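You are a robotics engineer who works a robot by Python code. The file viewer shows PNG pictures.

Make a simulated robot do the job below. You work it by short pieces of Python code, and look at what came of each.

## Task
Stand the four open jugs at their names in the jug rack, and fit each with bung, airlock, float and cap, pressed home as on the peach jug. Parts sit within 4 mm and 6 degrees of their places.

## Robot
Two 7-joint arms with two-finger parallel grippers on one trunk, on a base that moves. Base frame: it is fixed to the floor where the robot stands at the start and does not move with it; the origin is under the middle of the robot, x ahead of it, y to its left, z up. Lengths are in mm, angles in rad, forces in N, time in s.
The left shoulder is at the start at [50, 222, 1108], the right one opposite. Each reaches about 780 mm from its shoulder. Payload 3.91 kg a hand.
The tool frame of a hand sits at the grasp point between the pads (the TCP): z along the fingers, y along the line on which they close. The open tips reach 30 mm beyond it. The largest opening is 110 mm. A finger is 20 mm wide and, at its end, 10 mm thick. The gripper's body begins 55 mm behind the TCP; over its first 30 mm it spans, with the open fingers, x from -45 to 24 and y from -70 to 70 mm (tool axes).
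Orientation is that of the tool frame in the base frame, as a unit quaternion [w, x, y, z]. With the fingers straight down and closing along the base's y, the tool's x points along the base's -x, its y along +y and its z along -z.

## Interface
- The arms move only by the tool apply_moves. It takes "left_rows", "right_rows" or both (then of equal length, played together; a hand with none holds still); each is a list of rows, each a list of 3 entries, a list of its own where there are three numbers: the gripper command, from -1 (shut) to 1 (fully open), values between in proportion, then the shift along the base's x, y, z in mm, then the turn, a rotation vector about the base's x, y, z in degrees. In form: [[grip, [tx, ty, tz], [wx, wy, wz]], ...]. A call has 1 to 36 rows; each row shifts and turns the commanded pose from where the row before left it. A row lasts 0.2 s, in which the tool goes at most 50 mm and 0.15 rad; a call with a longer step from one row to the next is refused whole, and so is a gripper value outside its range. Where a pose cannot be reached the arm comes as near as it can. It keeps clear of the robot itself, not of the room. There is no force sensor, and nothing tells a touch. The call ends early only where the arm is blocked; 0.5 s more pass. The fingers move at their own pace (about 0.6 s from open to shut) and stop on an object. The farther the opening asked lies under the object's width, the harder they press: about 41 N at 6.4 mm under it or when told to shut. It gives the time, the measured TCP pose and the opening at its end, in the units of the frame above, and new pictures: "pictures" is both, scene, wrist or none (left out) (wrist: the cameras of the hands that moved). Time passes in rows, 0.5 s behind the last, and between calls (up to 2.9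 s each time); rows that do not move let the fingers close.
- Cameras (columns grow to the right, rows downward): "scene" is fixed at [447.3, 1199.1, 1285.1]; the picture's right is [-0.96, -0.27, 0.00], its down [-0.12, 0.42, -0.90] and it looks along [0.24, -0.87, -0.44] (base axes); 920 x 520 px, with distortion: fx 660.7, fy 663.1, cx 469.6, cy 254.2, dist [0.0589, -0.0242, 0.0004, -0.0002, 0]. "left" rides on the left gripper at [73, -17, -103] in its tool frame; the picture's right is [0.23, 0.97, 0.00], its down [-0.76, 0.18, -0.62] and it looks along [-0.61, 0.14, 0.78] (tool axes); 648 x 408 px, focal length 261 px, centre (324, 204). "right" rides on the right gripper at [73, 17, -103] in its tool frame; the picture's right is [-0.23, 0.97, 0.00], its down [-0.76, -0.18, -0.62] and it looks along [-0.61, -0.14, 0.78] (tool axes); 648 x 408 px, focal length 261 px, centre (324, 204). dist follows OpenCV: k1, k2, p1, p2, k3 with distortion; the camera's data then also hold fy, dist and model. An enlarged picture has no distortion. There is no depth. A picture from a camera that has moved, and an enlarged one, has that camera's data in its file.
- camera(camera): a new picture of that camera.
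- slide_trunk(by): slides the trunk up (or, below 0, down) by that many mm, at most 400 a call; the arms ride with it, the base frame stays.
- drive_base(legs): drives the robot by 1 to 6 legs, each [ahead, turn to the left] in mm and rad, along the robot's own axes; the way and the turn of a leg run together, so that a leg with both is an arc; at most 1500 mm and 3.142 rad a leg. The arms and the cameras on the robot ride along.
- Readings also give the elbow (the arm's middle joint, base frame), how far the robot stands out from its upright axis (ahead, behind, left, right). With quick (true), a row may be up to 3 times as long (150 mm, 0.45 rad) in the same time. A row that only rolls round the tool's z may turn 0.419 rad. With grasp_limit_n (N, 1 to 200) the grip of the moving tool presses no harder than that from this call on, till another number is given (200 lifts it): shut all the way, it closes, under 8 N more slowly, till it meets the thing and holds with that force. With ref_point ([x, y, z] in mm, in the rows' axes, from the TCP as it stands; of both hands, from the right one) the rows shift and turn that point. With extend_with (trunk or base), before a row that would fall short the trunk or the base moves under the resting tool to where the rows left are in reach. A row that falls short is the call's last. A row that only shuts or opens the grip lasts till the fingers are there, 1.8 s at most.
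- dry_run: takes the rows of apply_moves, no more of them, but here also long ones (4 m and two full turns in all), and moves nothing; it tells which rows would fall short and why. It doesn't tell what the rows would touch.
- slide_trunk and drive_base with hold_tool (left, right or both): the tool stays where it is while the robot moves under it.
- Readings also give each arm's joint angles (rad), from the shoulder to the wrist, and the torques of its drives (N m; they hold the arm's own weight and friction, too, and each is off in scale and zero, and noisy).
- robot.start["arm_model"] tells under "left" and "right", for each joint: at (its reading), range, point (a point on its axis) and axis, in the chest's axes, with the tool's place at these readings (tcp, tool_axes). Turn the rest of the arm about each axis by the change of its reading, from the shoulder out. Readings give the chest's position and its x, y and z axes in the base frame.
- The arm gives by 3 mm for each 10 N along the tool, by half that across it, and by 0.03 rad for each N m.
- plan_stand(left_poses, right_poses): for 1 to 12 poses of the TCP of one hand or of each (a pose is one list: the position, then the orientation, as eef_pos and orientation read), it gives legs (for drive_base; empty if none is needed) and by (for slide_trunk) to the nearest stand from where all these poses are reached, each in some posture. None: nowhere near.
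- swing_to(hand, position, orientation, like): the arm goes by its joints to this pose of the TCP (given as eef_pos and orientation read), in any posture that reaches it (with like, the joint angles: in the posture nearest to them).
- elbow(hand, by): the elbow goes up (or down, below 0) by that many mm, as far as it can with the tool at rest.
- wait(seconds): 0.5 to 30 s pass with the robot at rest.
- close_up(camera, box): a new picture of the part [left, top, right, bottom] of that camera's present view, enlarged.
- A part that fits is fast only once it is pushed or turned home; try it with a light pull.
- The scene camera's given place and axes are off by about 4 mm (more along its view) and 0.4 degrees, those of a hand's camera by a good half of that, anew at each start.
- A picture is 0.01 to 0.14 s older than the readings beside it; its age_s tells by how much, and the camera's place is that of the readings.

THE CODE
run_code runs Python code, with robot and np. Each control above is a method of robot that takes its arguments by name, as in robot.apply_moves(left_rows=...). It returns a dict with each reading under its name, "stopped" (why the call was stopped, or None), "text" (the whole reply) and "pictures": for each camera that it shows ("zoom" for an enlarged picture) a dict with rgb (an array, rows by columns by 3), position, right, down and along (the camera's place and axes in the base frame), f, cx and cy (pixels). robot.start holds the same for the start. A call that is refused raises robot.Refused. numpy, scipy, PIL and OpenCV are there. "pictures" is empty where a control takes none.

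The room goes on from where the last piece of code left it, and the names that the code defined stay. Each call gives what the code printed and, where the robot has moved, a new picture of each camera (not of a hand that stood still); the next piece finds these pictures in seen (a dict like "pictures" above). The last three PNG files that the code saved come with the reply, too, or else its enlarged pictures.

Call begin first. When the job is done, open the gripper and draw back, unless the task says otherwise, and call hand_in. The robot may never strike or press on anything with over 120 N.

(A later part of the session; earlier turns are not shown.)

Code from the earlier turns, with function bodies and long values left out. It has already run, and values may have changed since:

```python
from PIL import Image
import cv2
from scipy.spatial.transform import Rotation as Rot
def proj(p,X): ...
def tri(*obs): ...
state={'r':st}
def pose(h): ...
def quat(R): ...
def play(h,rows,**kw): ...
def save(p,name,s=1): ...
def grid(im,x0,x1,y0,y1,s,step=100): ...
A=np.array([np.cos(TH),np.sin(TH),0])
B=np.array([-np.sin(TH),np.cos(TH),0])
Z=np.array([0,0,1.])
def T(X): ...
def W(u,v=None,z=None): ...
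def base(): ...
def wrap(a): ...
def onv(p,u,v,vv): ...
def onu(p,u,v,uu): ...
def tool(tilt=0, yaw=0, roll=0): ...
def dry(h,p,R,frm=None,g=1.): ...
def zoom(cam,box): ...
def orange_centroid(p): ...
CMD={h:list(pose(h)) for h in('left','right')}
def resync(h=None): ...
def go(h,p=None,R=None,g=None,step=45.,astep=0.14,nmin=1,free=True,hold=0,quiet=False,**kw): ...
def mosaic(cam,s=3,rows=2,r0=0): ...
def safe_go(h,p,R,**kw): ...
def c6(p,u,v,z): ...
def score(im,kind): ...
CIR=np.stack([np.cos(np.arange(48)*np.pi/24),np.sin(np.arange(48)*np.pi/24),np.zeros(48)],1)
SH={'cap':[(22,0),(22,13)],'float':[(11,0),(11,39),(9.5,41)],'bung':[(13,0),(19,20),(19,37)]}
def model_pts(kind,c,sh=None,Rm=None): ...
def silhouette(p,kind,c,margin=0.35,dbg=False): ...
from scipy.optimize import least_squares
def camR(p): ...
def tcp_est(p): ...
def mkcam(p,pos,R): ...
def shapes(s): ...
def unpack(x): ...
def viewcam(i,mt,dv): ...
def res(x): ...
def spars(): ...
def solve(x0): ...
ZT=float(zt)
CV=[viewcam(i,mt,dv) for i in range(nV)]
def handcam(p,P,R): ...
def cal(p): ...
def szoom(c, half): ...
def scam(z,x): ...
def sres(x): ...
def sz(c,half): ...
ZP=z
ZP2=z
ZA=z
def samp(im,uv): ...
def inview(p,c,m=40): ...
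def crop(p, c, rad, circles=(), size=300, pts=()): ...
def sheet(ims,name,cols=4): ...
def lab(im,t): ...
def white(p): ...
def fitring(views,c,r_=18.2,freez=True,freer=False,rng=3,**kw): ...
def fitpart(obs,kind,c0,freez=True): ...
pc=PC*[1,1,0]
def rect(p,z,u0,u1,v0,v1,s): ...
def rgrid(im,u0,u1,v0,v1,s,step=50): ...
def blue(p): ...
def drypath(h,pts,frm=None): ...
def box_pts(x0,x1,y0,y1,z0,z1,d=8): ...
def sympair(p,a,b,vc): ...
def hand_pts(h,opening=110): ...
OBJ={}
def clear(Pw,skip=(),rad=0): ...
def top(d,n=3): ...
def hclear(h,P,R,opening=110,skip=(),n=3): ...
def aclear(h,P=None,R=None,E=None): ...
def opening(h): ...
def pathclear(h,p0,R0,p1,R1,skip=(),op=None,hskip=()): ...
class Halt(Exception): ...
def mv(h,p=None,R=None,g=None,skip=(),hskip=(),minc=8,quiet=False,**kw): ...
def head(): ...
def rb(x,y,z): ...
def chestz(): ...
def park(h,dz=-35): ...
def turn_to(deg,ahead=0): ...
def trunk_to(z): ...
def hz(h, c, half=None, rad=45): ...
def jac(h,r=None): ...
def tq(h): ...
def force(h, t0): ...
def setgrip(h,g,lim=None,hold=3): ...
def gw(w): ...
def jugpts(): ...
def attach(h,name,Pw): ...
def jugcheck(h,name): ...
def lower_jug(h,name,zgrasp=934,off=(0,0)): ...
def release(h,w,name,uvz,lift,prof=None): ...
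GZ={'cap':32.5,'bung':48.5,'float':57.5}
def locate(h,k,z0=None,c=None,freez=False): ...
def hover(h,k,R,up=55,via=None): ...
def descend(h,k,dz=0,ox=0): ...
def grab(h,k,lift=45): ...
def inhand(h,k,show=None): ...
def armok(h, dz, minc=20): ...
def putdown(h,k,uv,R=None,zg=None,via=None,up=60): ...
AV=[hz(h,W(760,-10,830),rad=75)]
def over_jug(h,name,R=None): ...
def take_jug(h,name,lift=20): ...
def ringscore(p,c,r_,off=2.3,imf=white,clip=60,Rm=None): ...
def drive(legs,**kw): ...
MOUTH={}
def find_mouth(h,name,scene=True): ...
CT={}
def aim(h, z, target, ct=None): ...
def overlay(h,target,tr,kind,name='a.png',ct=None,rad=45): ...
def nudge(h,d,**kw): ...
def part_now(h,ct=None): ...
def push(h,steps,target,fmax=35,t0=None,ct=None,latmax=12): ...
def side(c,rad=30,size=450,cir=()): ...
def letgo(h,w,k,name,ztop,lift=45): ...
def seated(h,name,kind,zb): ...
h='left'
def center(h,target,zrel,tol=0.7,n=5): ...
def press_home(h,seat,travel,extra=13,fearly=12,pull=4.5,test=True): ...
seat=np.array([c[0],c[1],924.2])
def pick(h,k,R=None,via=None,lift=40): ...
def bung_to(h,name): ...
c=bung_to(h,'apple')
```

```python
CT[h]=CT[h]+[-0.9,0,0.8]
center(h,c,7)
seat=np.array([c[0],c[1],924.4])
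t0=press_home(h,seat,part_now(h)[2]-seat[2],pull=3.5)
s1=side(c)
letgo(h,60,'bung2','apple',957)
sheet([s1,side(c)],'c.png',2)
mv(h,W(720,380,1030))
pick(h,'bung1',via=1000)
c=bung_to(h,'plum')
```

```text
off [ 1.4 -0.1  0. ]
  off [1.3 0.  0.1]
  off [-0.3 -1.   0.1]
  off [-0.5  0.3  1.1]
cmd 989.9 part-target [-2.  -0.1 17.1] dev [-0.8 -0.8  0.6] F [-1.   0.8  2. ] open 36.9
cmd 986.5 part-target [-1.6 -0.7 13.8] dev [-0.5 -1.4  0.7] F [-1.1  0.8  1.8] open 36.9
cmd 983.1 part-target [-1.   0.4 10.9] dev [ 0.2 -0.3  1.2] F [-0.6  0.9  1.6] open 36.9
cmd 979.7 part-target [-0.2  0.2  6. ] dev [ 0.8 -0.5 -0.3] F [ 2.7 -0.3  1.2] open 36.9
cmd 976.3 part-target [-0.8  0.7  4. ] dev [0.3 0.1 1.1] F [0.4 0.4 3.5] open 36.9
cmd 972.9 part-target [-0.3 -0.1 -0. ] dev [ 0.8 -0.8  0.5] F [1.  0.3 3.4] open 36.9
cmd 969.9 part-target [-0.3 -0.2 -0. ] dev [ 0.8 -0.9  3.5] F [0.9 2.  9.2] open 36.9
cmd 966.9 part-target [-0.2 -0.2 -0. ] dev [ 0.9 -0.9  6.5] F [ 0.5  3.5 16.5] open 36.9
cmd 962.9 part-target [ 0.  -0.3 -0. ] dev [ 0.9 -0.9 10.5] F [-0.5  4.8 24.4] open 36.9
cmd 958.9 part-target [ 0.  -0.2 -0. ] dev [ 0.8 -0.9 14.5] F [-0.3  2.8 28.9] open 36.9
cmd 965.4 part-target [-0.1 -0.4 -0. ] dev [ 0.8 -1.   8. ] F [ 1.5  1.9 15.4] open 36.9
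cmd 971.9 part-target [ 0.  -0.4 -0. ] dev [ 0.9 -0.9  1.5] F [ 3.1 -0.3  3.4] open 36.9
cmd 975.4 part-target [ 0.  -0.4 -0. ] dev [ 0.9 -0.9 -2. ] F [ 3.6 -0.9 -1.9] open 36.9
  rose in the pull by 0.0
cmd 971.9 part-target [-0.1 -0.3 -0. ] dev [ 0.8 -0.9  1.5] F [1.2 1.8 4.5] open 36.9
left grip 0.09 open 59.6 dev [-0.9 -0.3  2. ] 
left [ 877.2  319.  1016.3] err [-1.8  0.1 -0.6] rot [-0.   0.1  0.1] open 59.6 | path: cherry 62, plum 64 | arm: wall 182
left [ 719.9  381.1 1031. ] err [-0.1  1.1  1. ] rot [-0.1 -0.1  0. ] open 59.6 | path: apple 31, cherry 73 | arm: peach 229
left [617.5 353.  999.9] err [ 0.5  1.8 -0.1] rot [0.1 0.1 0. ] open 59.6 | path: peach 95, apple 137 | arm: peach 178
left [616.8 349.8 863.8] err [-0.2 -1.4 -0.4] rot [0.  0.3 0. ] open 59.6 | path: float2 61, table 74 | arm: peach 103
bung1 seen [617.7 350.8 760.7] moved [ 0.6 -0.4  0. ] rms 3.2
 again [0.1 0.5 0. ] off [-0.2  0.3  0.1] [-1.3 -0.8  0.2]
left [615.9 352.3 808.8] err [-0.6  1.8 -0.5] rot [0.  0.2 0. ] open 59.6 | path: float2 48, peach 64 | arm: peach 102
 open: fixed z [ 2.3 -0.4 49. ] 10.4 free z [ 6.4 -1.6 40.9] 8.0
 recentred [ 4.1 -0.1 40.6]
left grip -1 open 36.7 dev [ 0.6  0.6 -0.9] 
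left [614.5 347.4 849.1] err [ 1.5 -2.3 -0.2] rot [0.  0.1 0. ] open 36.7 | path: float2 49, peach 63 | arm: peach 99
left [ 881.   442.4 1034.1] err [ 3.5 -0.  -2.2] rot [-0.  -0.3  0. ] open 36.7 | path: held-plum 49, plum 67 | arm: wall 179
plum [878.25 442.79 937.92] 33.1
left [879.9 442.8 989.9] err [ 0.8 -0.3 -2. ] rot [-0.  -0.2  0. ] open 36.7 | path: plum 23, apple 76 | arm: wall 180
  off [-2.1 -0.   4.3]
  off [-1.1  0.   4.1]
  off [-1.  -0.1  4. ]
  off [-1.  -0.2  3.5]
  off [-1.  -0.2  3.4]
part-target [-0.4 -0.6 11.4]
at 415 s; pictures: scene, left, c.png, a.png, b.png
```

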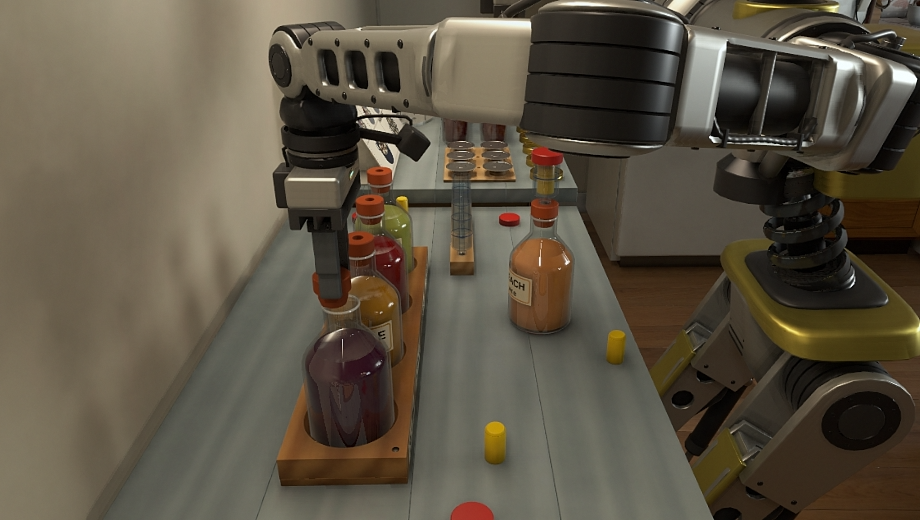

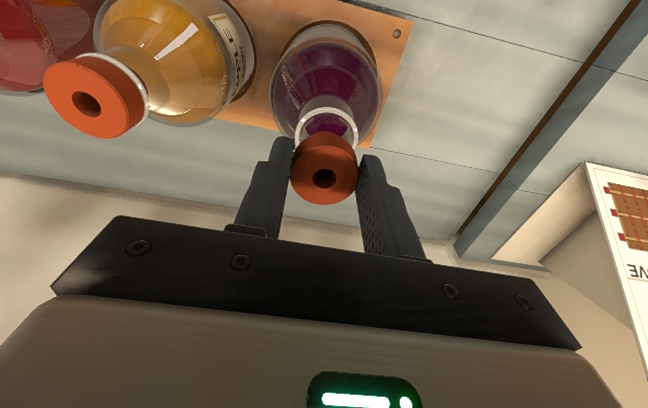

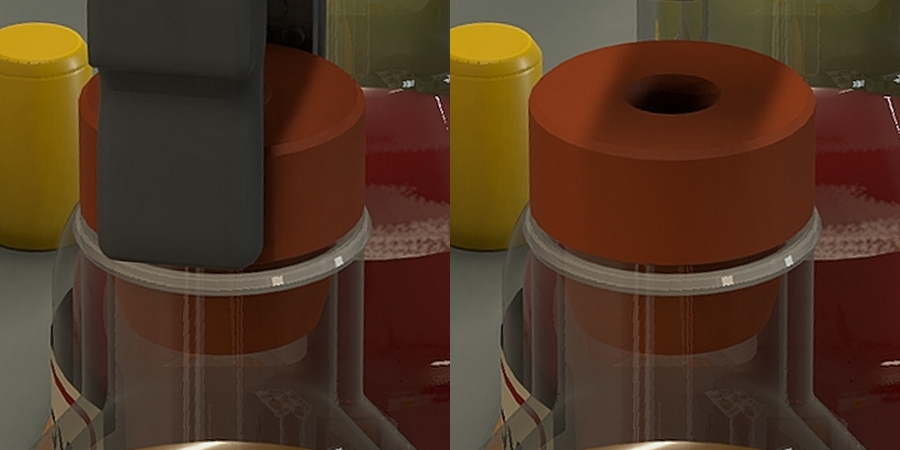

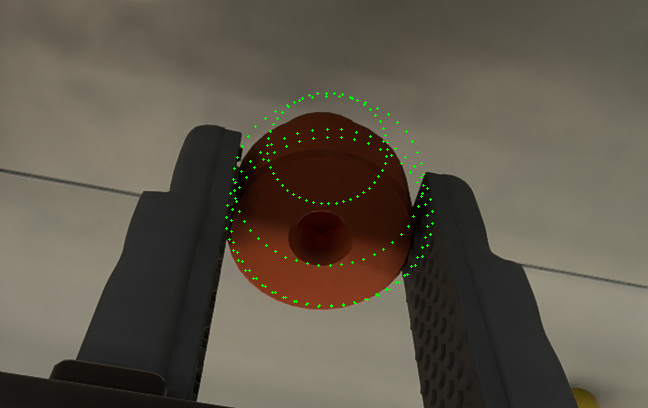

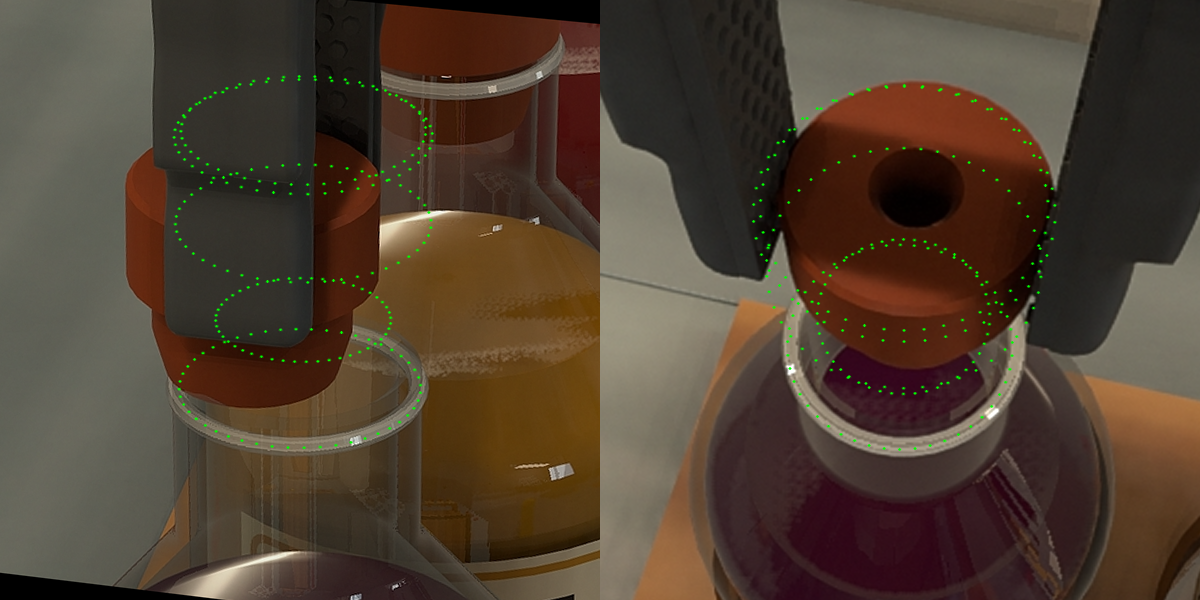

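```python
print('dev',T(pose(h)[0]-CMD[h][0]))
go(h,[*CMD[h][0][:2],pose(h)[0][2]+25],free=False,step=8,hold=2)
def edge_obs(p,pts3,rng_px,kind):
    # look for the colour edge along the normals of the projected hull; returns points and normals
    uv=proj(p,pts3); hull=cv2.convexHull(uv.astype(np.float32))[:,0,:].astype(float)
    seg=np.roll(hull,-1,0)-hull; L=np.linalg.norm(seg,axis=1); cum=np.r_[0,np.cumsum(L)]
    ss=np.linspace(0,cum[-1],72,endpoint=False); j=np.searchsorted(cum,ss,side='right')-1
    Q=hull[j]+seg[j]*((ss-cum[j])/np.maximum(L[j],1e-9))[:,None]; N=np.stack([seg[j,1],-seg[j,0]],1)/L[j][:,None]
    N*=np.sign(((Q-hull.mean(0))*N).sum(1))[:,None]
    key='lg'
    if key not in p: p[key]=cv2.GaussianBlur(np.log(p['rgb'].astype(np.float32)+8),(0,0),0.9)
    t=np.arange(-rng_px,rng_px+.01,.25); S_=samp(p[key],(Q[:,None]+N[:,None]*t[:,None]).reshape(-1,2)).reshape(72,len(t),3)
    w=np.array([1,-.6,-.4]) if kind!='float' else np.array([.5,.5,-1])
    g=-np.gradient(np.nan_to_num(S_@w),axis=1)*4; k=g.argmax(1); gm=g.max(1)
    ok=(gm>0.04)&(k>0)&(k<len(t)-1)
    return (Q+N*t[k][:,None])[ok],N[ok],np.minimum(gm[ok],.15)/.15
def edgefit(views,kind,c,freez=True,tilt=False,rngs=(4,2,1),Rm=None):
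    x=np.zeros(5)
    def pts(x): return model_pts(kind,c+[x[0],x[1],x[2] if freez else 0],Rm=(Rot.from_rotvec([x[3]/50,x[4]/50,0]).as_matrix() if tilt else Rm))
    for rg in rngs:
        O=[]
        for p in views:
            pxmm=p['f']/((c-p['position'])@p['along']); O.append((p,pxmm,*edge_obs(p,pts(x),max(3,rg*pxmm),kind)))
        def f(x):
            P_=pts(x); return np.concatenate([(((proj(p,P_)@N.T).max(0)-(Q*N).sum(1))/pxmm*w) for p,pxmm,Q,N,w in O]+[x*1e-3])
        o=least_squares(f,x,loss='cauchy',f_scale=0.12*rg); x=o.x
    inl=(np.abs(o.fun[:-5])<0.25).sum()/(72*len(views))
    return c+[x[0],x[1],x[2] if freez else 0],inl,np.degrees(x[3:]/50)
def showfit(views,kind,c,name,Rm=None,rad=40):
    ims=[]
    for p in views:
        cc=c+Z*SH[kind][-1][1]/2; im,q=crop(p,cc,rad,[],500)
        for a in proj(q,model_pts(kind,c,Rm=Rm)): cv2.circle(im,(int((a[0]-.5)*16),int((a[1]-.5)*16)),12,(0,255,0),-1,cv2.LINE_AA,4)
        ims.append(im)
    sheet(ims,name,len(ims))
P,R=pose(h); c0=P+R.apply([-2.5,-.3,48.3])
z=hz(h,c0+Z*16,rad=42); sv=sz(c0+Z*16,45); c0=z['P']+z['R'].apply([-2.5,-.3,48.3])
cb,inl,tl=edgefit([z,sv],'bung',c0,tilt=True); print(z['R'].inv().apply(cb-z['P']),inl,'tilt about x,y',tl)
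showfit([sv,z],'bung',cb,'a.png',Rm=Rot.from_rotvec([*np.radians(tl),0]).as_matrix())
c,z2=find_mouth(h,'plum')
```

```text
dev [-2.05 -1.21 11.5 ]
left T [ 881.72  442.88 1016.4 ] err(uvz) [-1.77 -0.56  1.3 ] rot [-0.01 -0.09  0.01] open 36.7
[-4.2   0.3  49.93] 0.7430555555555556 tilt about x,y [-0.04 -0.12]
plum [877.82 442.31 937.67] 32.6
at 416 s; pictures: scene, left, a.png
```

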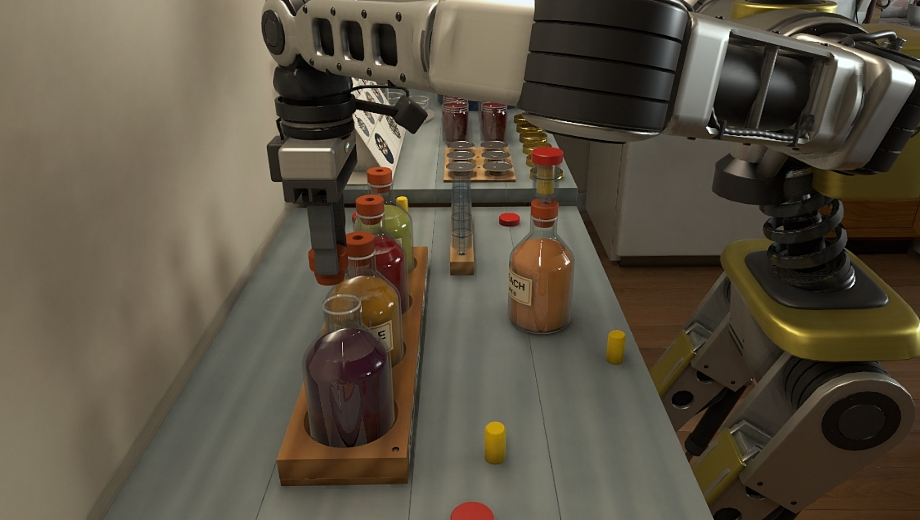

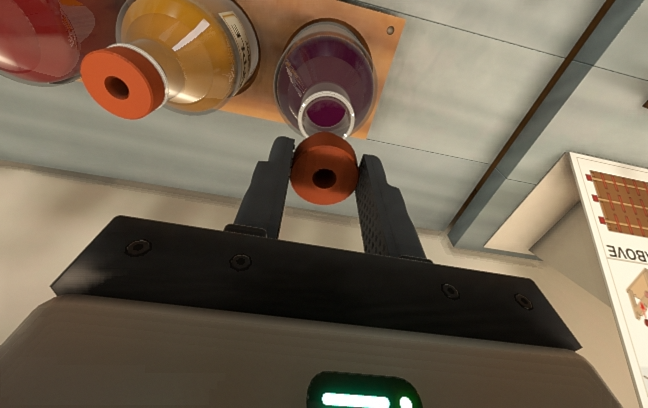

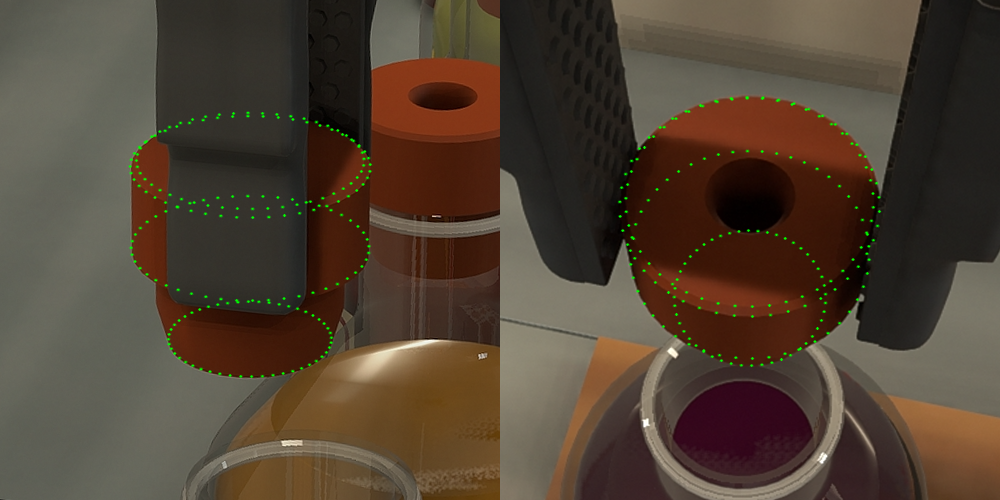

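```python
CT[h]=z['R'].inv().apply(cb-z['P'])
def center(h,target,zrel,tol=0.7,n=5):
    for i in range(n):
        e=T(part_now(h)-target)-[0,0,zrel]; print('  off',e.round(1))
        if np.hypot(*e[:2])<tol and abs(e[2])<1.5: return
        if pose(h)[0][2]-CMD[h][0][2]>5: raise Halt('seems to touch')
        nudge(h,-e*(0.8 if i<1 else 0.6),hold=1,step=8)
mv(h,aim(h,z2,c+Z*20),hskip=('plum',),free=False,step=12,hold=2)
center(h,c,9); overlay(h,c,18.3,'bung','b.png')
e=T(part_now(h)-c); assert np.hypot(*e[:2])<1.2
seat=np.array([c[0],c[1],924.4])
t0=press_home(h,seat,part_now(h)[2]-seat[2],pull=4.5)
s1=side(c)
letgo(h,60,'bung1','plum',957)
sheet([s1,side(c)],'c.png',2)
```

```text
left [ 875.   443.4 1004.8] err [ 0.4  0.5 -0.9] rot [-0.  -0.2  0. ] open 36.7 | path: plum 36, apple 78 | arm: wall 185
  off [1.4 1.6 8.7]
  off [-1.4 -1.4  1.8]
  off [0.1 0.6 0.9]
part-target [0.1 0.6 9.9]
cmd 994.0 part-target [-0.4  0.8 19.9] dev [-1.2  0.3  0.2] F [-0.3 -0.2  0.1] open 36.7
cmd 990.3 part-target [ 1.4 -0.5 15.3] dev [ 0.6 -0.9 -0.7] F [-0.9  1.1  0.5] open 36.7
cmd 986.6 part-target [-0.2 -0.2 13.2] dev [-0.8 -0.6  0.9] F [-0.4  0.8  0.3] open 36.7
cmd 982.9 part-target [ 0.3 -0.6  7.2] dev [-0.3 -1.1 -1.4] F [ 0.9 -0.9 -1.5] open 36.7
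cmd 979.2 part-target [-0.8  0.   4.7] dev [-1.5 -0.4 -0.2] F [ 0.3 -0.3 -0.5] open 36.7
cmd 975.5 part-target [ 0.5  0.1 -0.2] dev [-0.2 -0.4 -1.4] F [ 0.3 -0.5 -0.6] open 36.7
cmd 972.5 part-target [ 0.3  0.2 -1.1] dev [-0.4 -0.1  0.7] F [0.5 1.6 3. ] open 36.7
cmd 969.5 part-target [ 0.2  0.3 -1.1] dev [-0.5 -0.1  3.7] F [-1.   2.7  9.1] open 36.7
cmd 965.5 part-target [ 0.4  0.3 -1.1] dev [-0.6 -0.2  7.7] F [ 1.1  3.  15.6] open 36.7
cmd 961.5 part-target [ 0.5  0.2 -1.2] dev [-0.6 -0.2 11.6] F [-2.4  4.6 23.4] open 36.7
cmd 968.0 part-target [ 0.4  0.4 -1.2] dev [-0.6 -0.2  5.1] F [2.4 1.5 8.5] open 36.7
cmd 974.5 part-target [ 0.5  0.2 -1.2] dev [-0.5 -0.2 -1.4] F [ 4.1 -1.  -3.4] open 36.7
cmd 979.0 part-target [0.1 0.5 1.4] dev [-0.6  0.  -3.3] F [  0.8  -0.4 -13.1] open 36.7
  rose in the pull by 2.6
cmd 974.5 part-target [-0.4  0.6 -1.6] dev [-0.9  0.1 -1.8] F [-1.5  1.4 -5.7] open 36.7
left grip 0.09 open 59.4 dev [-0.  -0.2  0.8] 
left [ 873.   442.2 1020.2] err [-1.3 -0.3  0.7] rot [-0.  -0.1  0. ] open 59.4 | path: apple 60, rack 148 | arm: wall 187
at 429 s; pictures: scene, left, b.png, c.png
```

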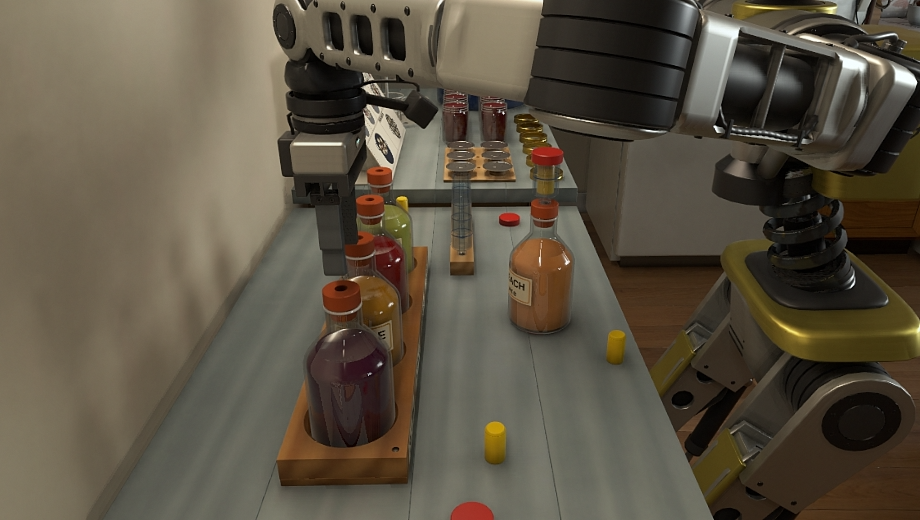

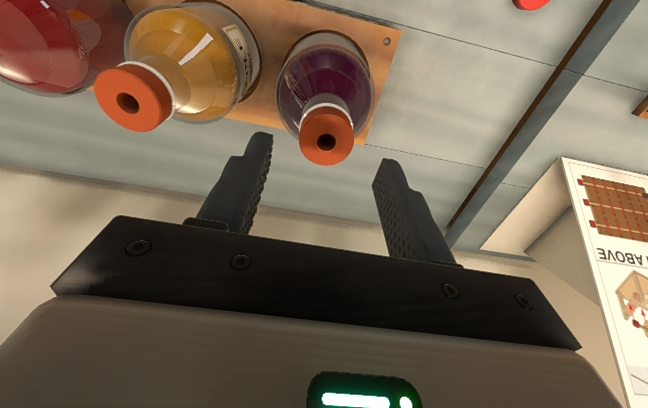

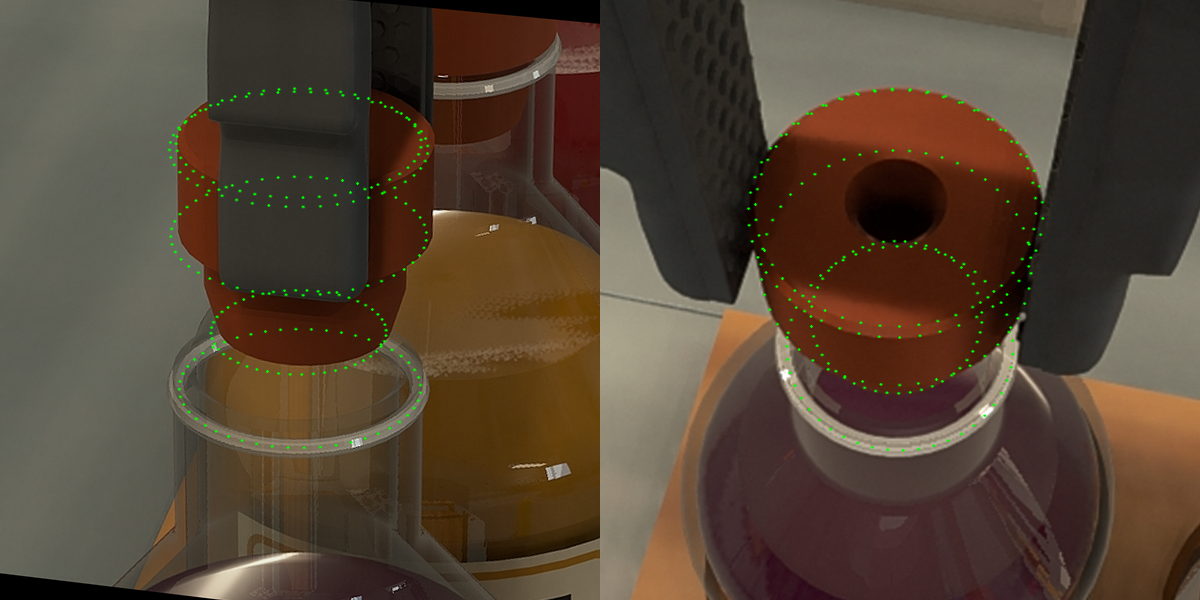

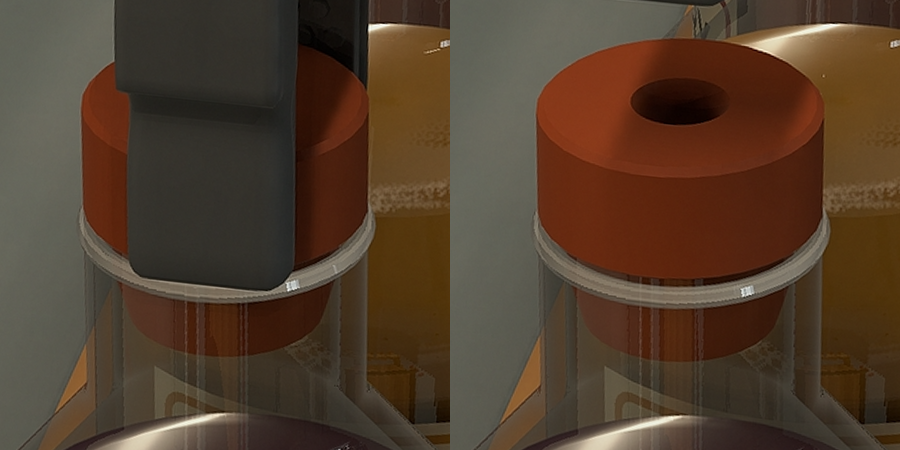

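```python
BUNG={}
for name in ('plum','apple','cherry'):
    mv(h,MOUTH[name]+Z*95,quiet=True,hold=1)
    c0=np.array([*MOUTH[name][:2],924.2]); vs=[hz(h,c0+Z*24,rad=40),sz(c0+Z*16,45)]
    cb,inl,tl=edgefit(vs,'bung',c0,rngs=(2.5,1.5,1)); BUNG[name]=cb; print(name,T(cb),round(inl,2))
c0=np.array([*MOUTH['pear'][:2],924.2]); vs=[hz(h,c0+Z*24,rad=40),sz(c0+Z*16,45)]
cb,inl,tl=edgefit(vs,'bung',c0,rngs=(2.5,1.5,1)); BUNG['pear']=cb; print('pear',T(cb),round(inl,2))
c0=pc+Z*914; cb,inl,tl=edgefit([sz(c0+Z*16,45),CV[10],CV[19]],'bung',c0,rngs=(2.5,1.5,1)); print('peach',T(cb),inl)
park('left')
X,e=tri((AV[0],666/1.5,278/1.5),(ZA,470,375)); print(T(X),e)
def dark(p):
    if 'dk' not in p:
        im=np.log(p['rgb'].astype(np.float32)+8); p['dk']=cv2.GaussianBlur(-(im[...,0]*1.0+im[...,1]*.5-im[...,2]*.8)*100,(0,0),0.6)
    return p['dk']
ims=[];AIR=[]
for i in range(4):
    c0=X-B*75*i+A*1.07*i
    vs=[p for p in [CV[j] for j in (5,12,16,17,19,20,21,13)]+[ZA]+AV if inview(p,c0,25)]
    c,r_,sc=fitring(vs,c0,18,rng=3,imf=dark,off=1.5,clip=30,freer=True); AIR.append(c); print(T(c),r_,sc)
    ims+=[crop(p,c,50,[(c,r_)],300)[0] for p in vs[-4:]]
sheet(ims,'a.png',4)
```

```text
plum [876.89 442.97 924.85] 0.71
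apple [879.3  317.49 924.53] 0.8
cherry [881.5  192.49 924.76] 0.73
pear [883.31  70.69 924.66] 0.65
peach [642.13 180.94 914.99] 0.5231481481481481
left [ 881.9  192.4 1085.7] err [ 0.5 -0.4  0.7] rot [ 0.1 -0.   0. ] open 59.4 | path: cherry 46, pear 77 | arm: wall 178
left [ 725.   536.5 1108. ] err [ 2.5  3.1 -0.4] rot [-0.  -0.1 -0.3] open 59.4 | path: cherry 99, apple 103 | arm: peach 299
[760.01   7.54 824.35] [0.7, 0.7]
[759.56   9.51 826.05] 18.01518385830544 11.529814980246805
[760.46 -60.46 826.07] 18.004529965265704 11.19063949584961
[ 761.71 -139.16  822.31] 17.861969408697668 1.8163254261016846
[ 762.32 -217.08  819.9 ] 18.208371997278174 2.4899289267403737
at 435 s; pictures: scene, left, a.png
```

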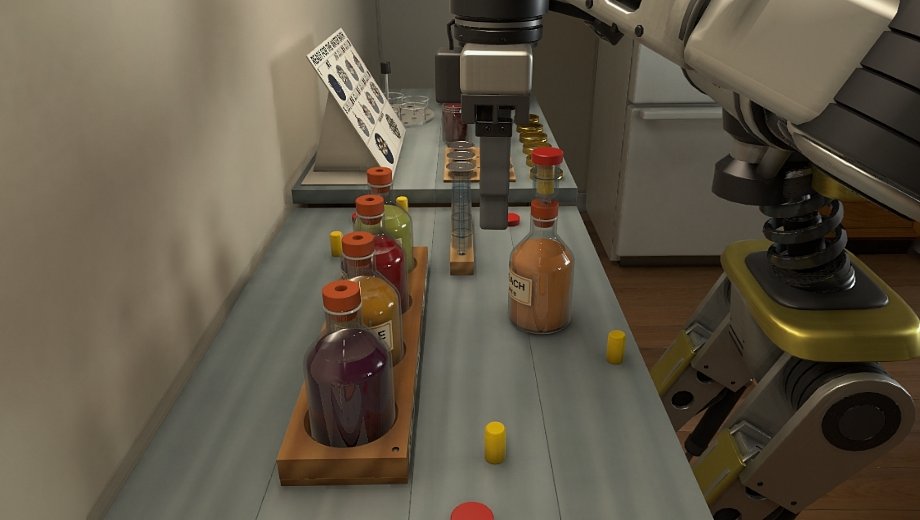

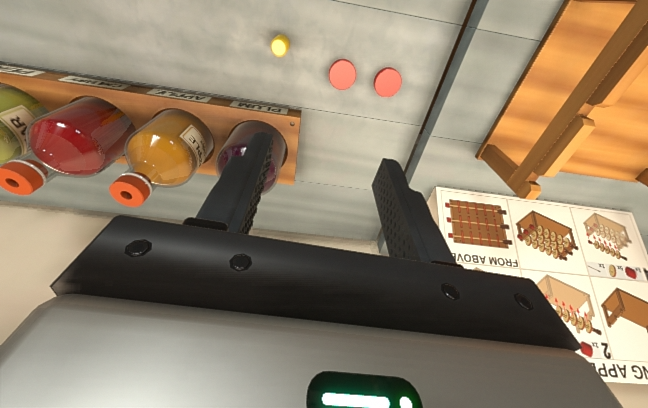

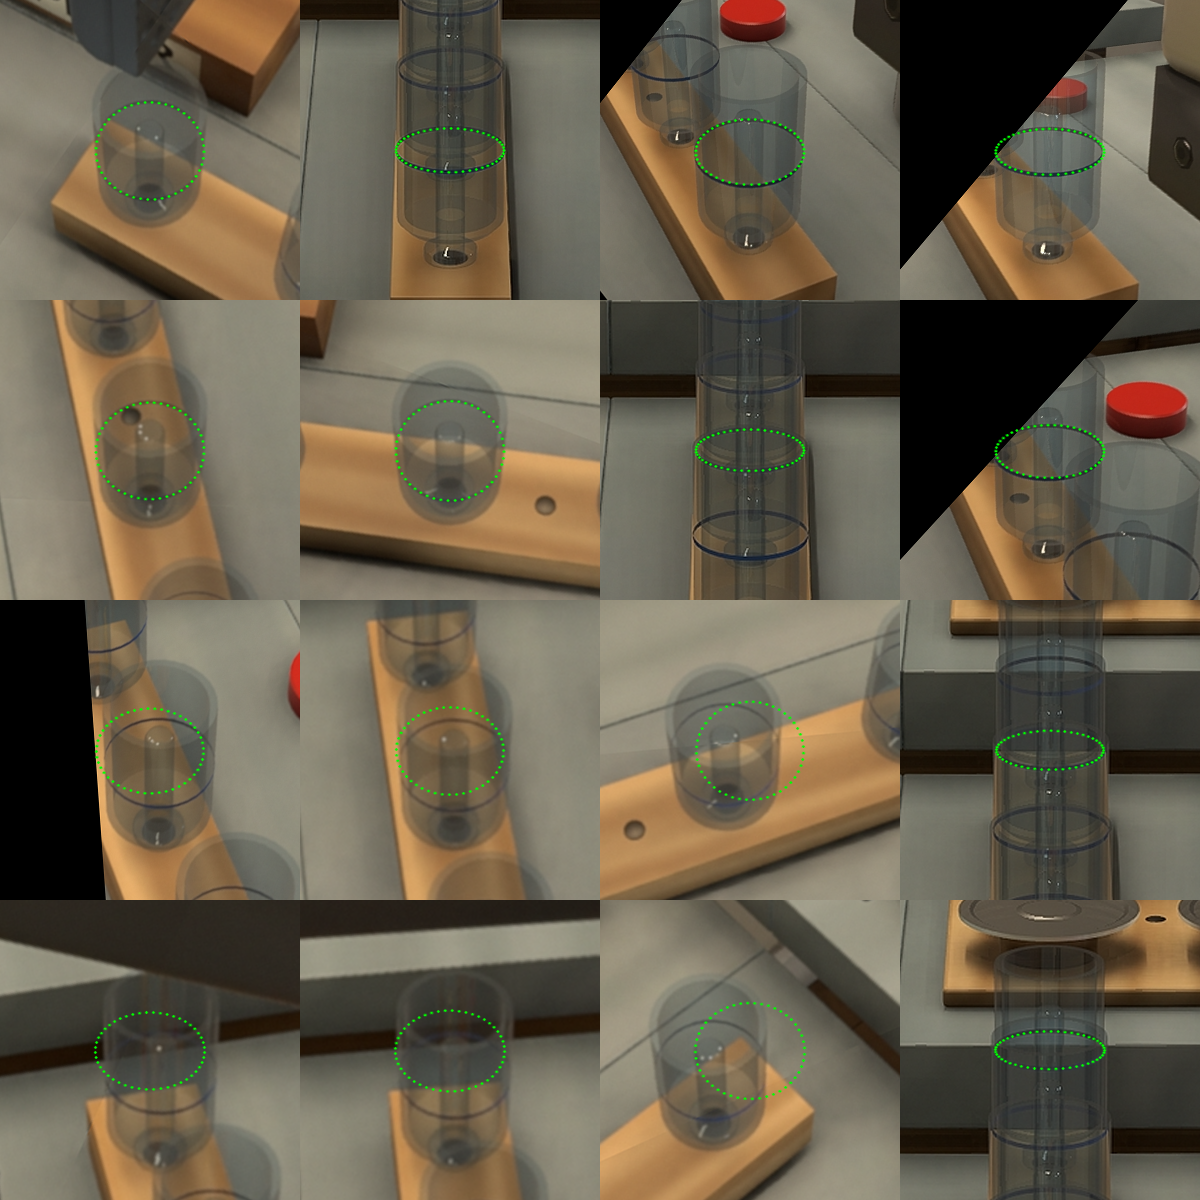

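```python
for i in (2,3):
    c0=AIR[1]+(AIR[1]-AIR[0])*(i-1); vs=[p for p in [CV[j] for j in (12,16,17,19,20,21,13)]+[ZA] if inview(p,c0,25)]
    AIR[i],r_,sc=fitring(vs,c0,18,rng=1.5,imf=dark,off=1.5,clip=30); print(T(AIR[i]),sc)
for i in range(4): OBJ[f'air{i+1}']=(*T(AIR[i])[:2],ZT,[0,98],[18.3,18.3])
c,r_,sc=fitring([ZP,CV[10],CV[19],CV[18]],pc+Z*987,18,rng=1.5,imf=dark,off=1.5,clip=30); print('peach ring',T(c),sc); PRING=c
prof=[(18,0),(18,30),(18,-26),(9,-36),(9,-40),(4.5,14)]
ims=[crop(p,AIR[0]-Z*5,48,[(AIR[0]+Z*z_,r_) for r_,z_ in prof],600)[0] for p in (AV[0],AV[1])]+[crop(ZP,c-Z*15,48,[(c+Z*z_,r_) for r_,z_ in prof],600)[0]]
ims+=[crop(p,AIR[0]-Z*5,48,[],600)[0] for p in (AV[0],AV[1])]+[crop(ZP2,c-Z*50,48,[],600)[0]]
sheet(ims,'a.png',3)
turn_to(12)
```

```text
[ 761.43 -130.45  826.1 ] 10.986006736755371
[ 762.35 -200.36  826.17] 8.463168552943639
peach ring [642.31 180.73 986.4 ] 12.255712509155273
base [362.42 257.2 ] 11.944678386766435 None
at 437 s; pictures: scene, right, left, a.png
```

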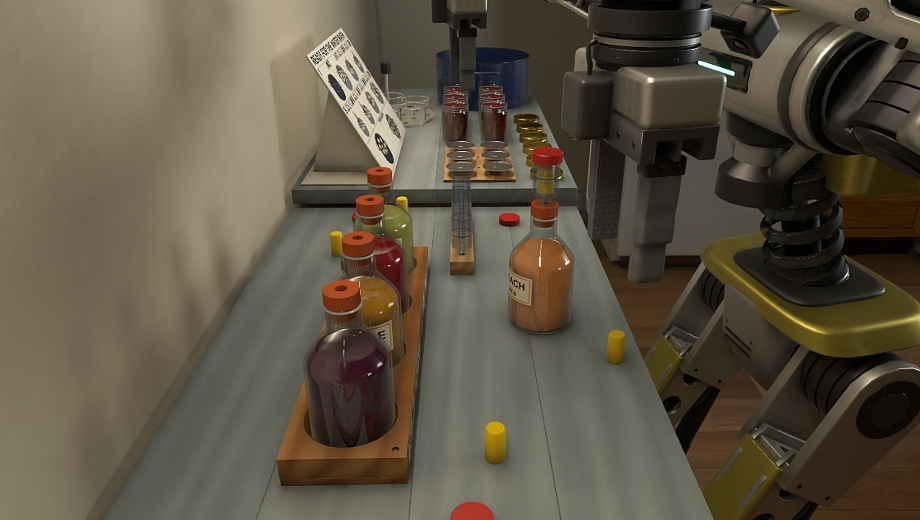

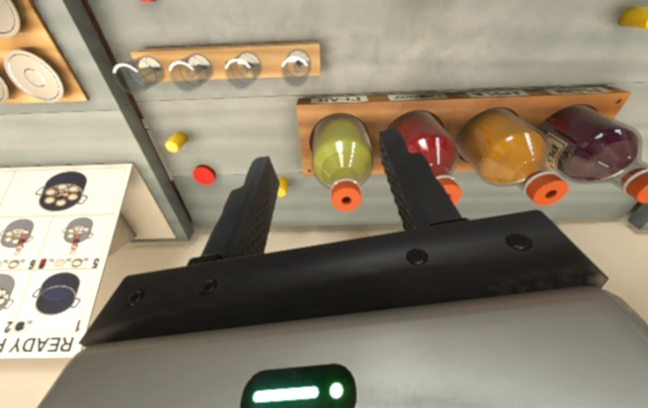

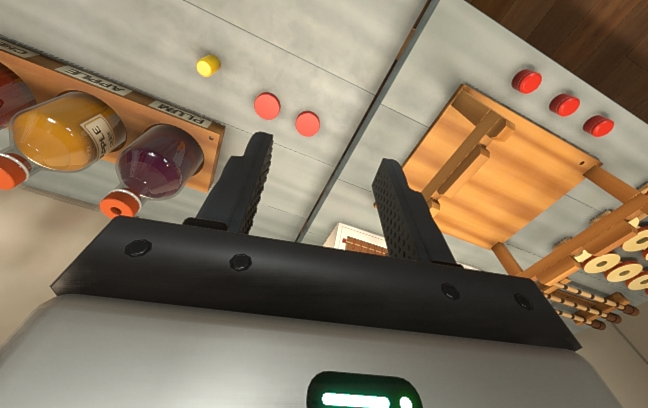

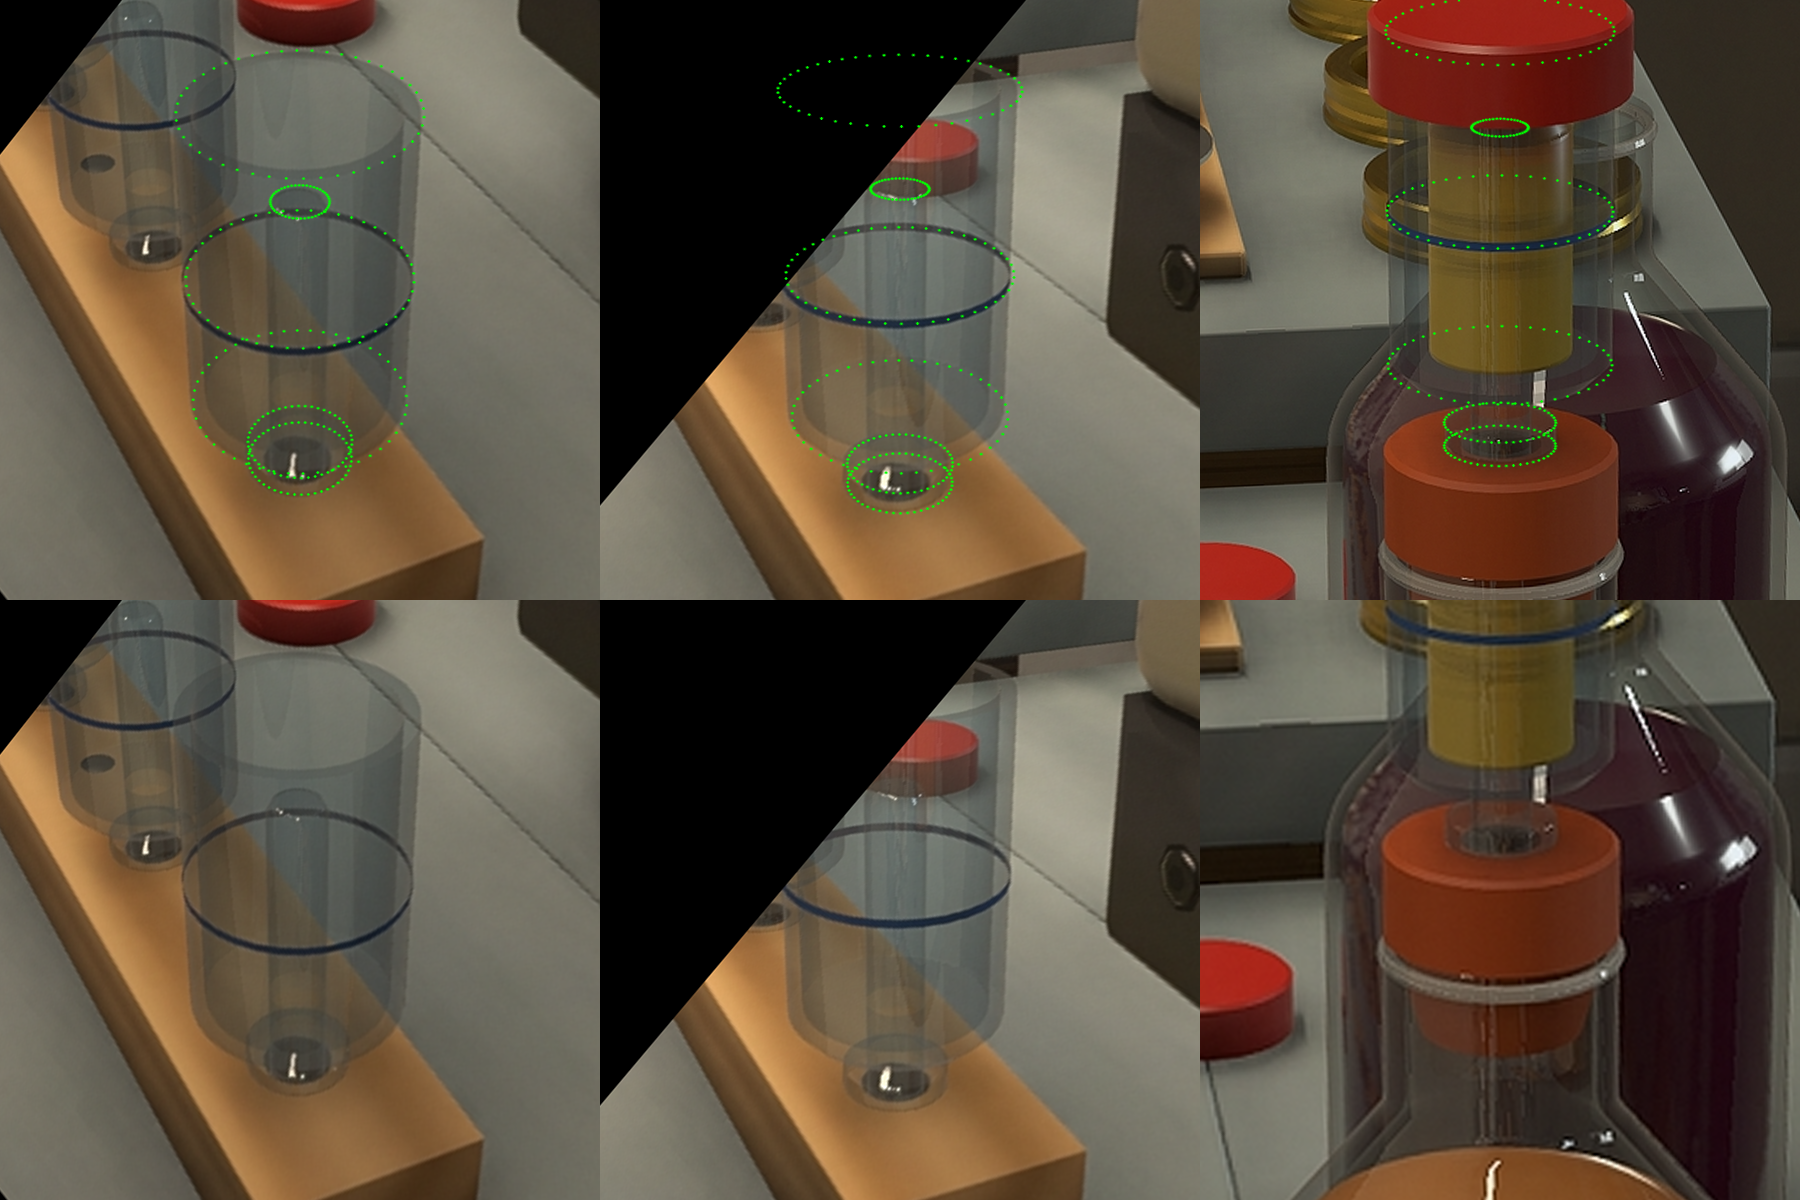

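```python
h='right'
APROF=[(17.7,30),(18,0),(17.7,-24),(9,-36),(9,-39.6),(4.5,-62)]
def airpts(c): return np.vstack([CIR[::3]*r_+Z*z_ for r_,z_ in APROF])+c
def ringfit(vs,c0,freez=False,rng=3):
    c,r_,sc=fitring(vs,c0,18,rng=rng,imf=dark,off=1.5,clip=30,freez=freez); return c,sc
def take_air(h,i,R=None):
    R=R or tool(); k=f'air{i+1}'; c=AIR[i]
    mv(h,[*c[:2],1000],R,g=gw(58),quiet=True)
    mv(h,c+Z*72,skip=(k,),hold=2); armok(h,50)
    z=hz(h,c,rad=40); c2,sc=ringfit([z],c); print(k,T(c2-c).round(1),round(sc,1))
    if np.linalg.norm(c2-c)>2.5 or sc<5: save(z,'a.png'); raise Halt('ring not found')
    mv(h,z['cmd'][0]+c2+Z*25-z['P'],skip=(k,),free=False,step=12,hold=2)
    for it in range(3):
        z=hz(h,c2,rad=40); c3,sc=ringfit([z],c2); ct=z['R'].inv().apply(c3-z['P']); print(' in tool',ct.round(1),round(sc,1))
        if abs(ct[1])<0.6 and abs(ct[0])<1.5: break
        go(h,CMD[h][0]+z['R'].apply([ct[0],ct[1],0])*0.8,free=False,quiet=True,hold=1)
    sheet([crop(z,c3,40,[(c3,18)],450)[0]],'a.png',1)
    return ct,c3
ct,c3=take_air(h,0)
```

```text
right [759.8   8.4 897.6] err [ 0.2 -1.1 -0.4] rot [-0.1  0.   0.1] open 58.3 | path: air2 16, pear 67 | arm: pear 126
air1 [-0.4  0.6  0. ] 10.8
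right [760.1   9.  851.3] err [ 0.6 -0.9  0.1] rot [-0.1  0.   0.1] open 58.3 | path: air2 8, stand 35 | arm: pear 95
 in tool [-0.5  0.8 25. ] 13.8
 in tool [ 1.2 -0.1 24.6] 13.4
at 441 s; pictures: scene, right, a.png
```

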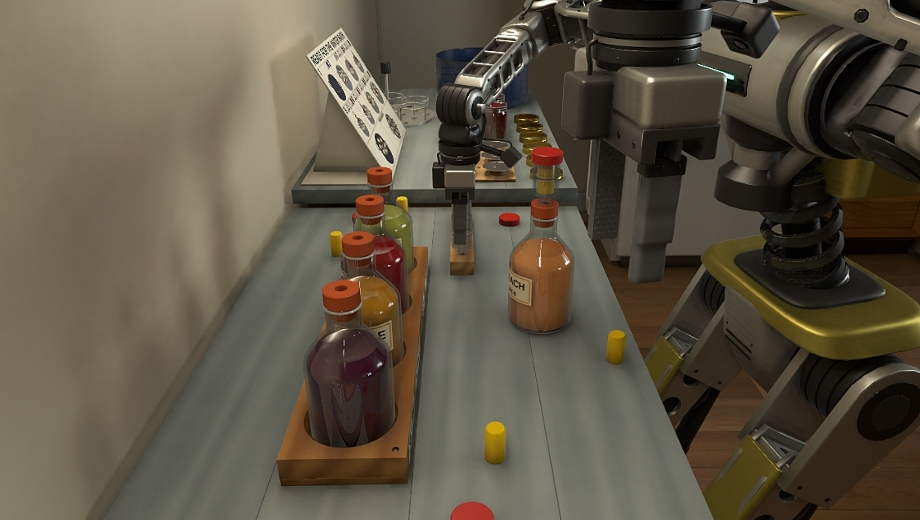

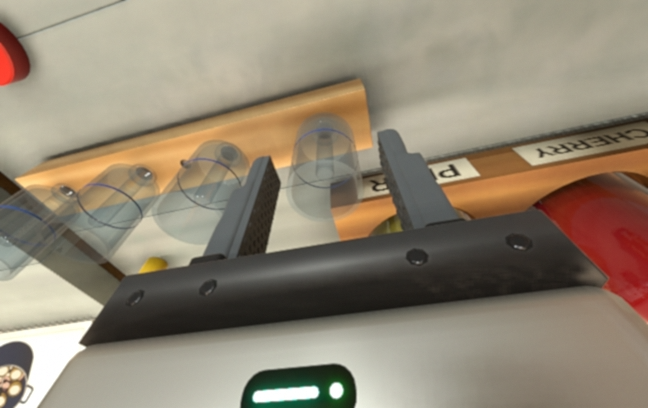

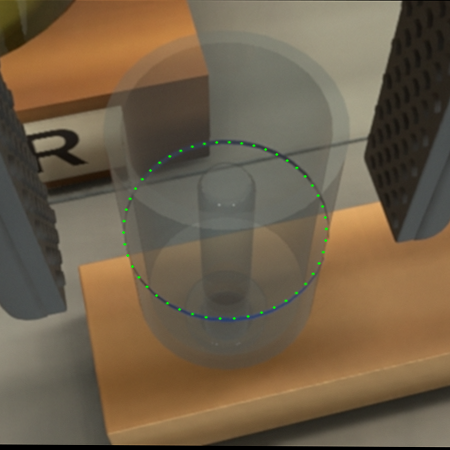

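```python
def draw_air(h,i,ct,c3):
    k=f'air{i+1}'; t0=tq(h); setgrip(h,-1,lim=35,hold=5); attach(h,k,airpts(c3))
    for dz in (5,10,15):
        nudge(h,[0,0,dz],step=4); f=force(h,t0); print(' lift',f.round(1),T(pose(h)[0]-CMD[h][0]).round(1))
        if f[2]<-12: raise Halt('sticks')
    mv(h,CMD[h][0]+Z*100,hskip=('stand',),step=20,hold=1); OBJ.pop(k)
    CT[h]=np.array([ct[0],-0.2,ct[2]])
draw_air(h,0,ct,c3)
mv(h,[*CMD[h][0][:2],1075])
mv(h,np.array([*BUNG['pear'][:2],1075]),hold=2)
z=hz(h,pose(h)[0]-Z*25,rad=45); c0=z['P']+z['R'].apply(CT[h]); sv=sz(c0-Z*45,45)
cr,sc=ringfit([z],c0,freez=True,rng=1.5); print(z['R'].inv().apply(cr-z['P']),sc)
cir=[(c0+Z*z_,r_) for r_,z_ in APROF]
sheet([crop(sv,c0-Z*45,50,cir,600)[0],crop(sv,c0-Z*45,50,[],600)[0],crop(z,c0-Z*15,45,cir,600)[0]],'a.png',3)
```

```text
right grip -1 open 35.2 dev [ 1.8 -1.  -0.4] 
 lift [ 1.1  0.6 -2.6] [ 0.7 -0.5  0.9]
 lift [ 1.6  1.3 -3.1] [-0.2 -1.7  0.6]
 lift [-0.8 -0.6 -1. ] [0.6 0.1 0.4]
right [759.4  10.5 981.3] err [-0.5 -0.   0.1] rot [-0.1  0.   0.1] open 35.2 | path: air2 25, held-table 34 | arm: peach 164
right [ 759.9    9.8 1077.5] err [ 0.1 -0.8  2.5] rot [-0.1  0.   0. ] open 35.2 | path: held-air2 61, held-pear 90 | arm: peach 163
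right [ 885.7   71.4 1075.5] err [2.4 0.7 0.5] rot [-0.  0.  0.] open 35.2 | path: held-pear 31, pear 88 | arm: peach 165
[ 3.05  0.67 22.82] 8.845776557922363
at 450 s; pictures: scene, right, a.png
```

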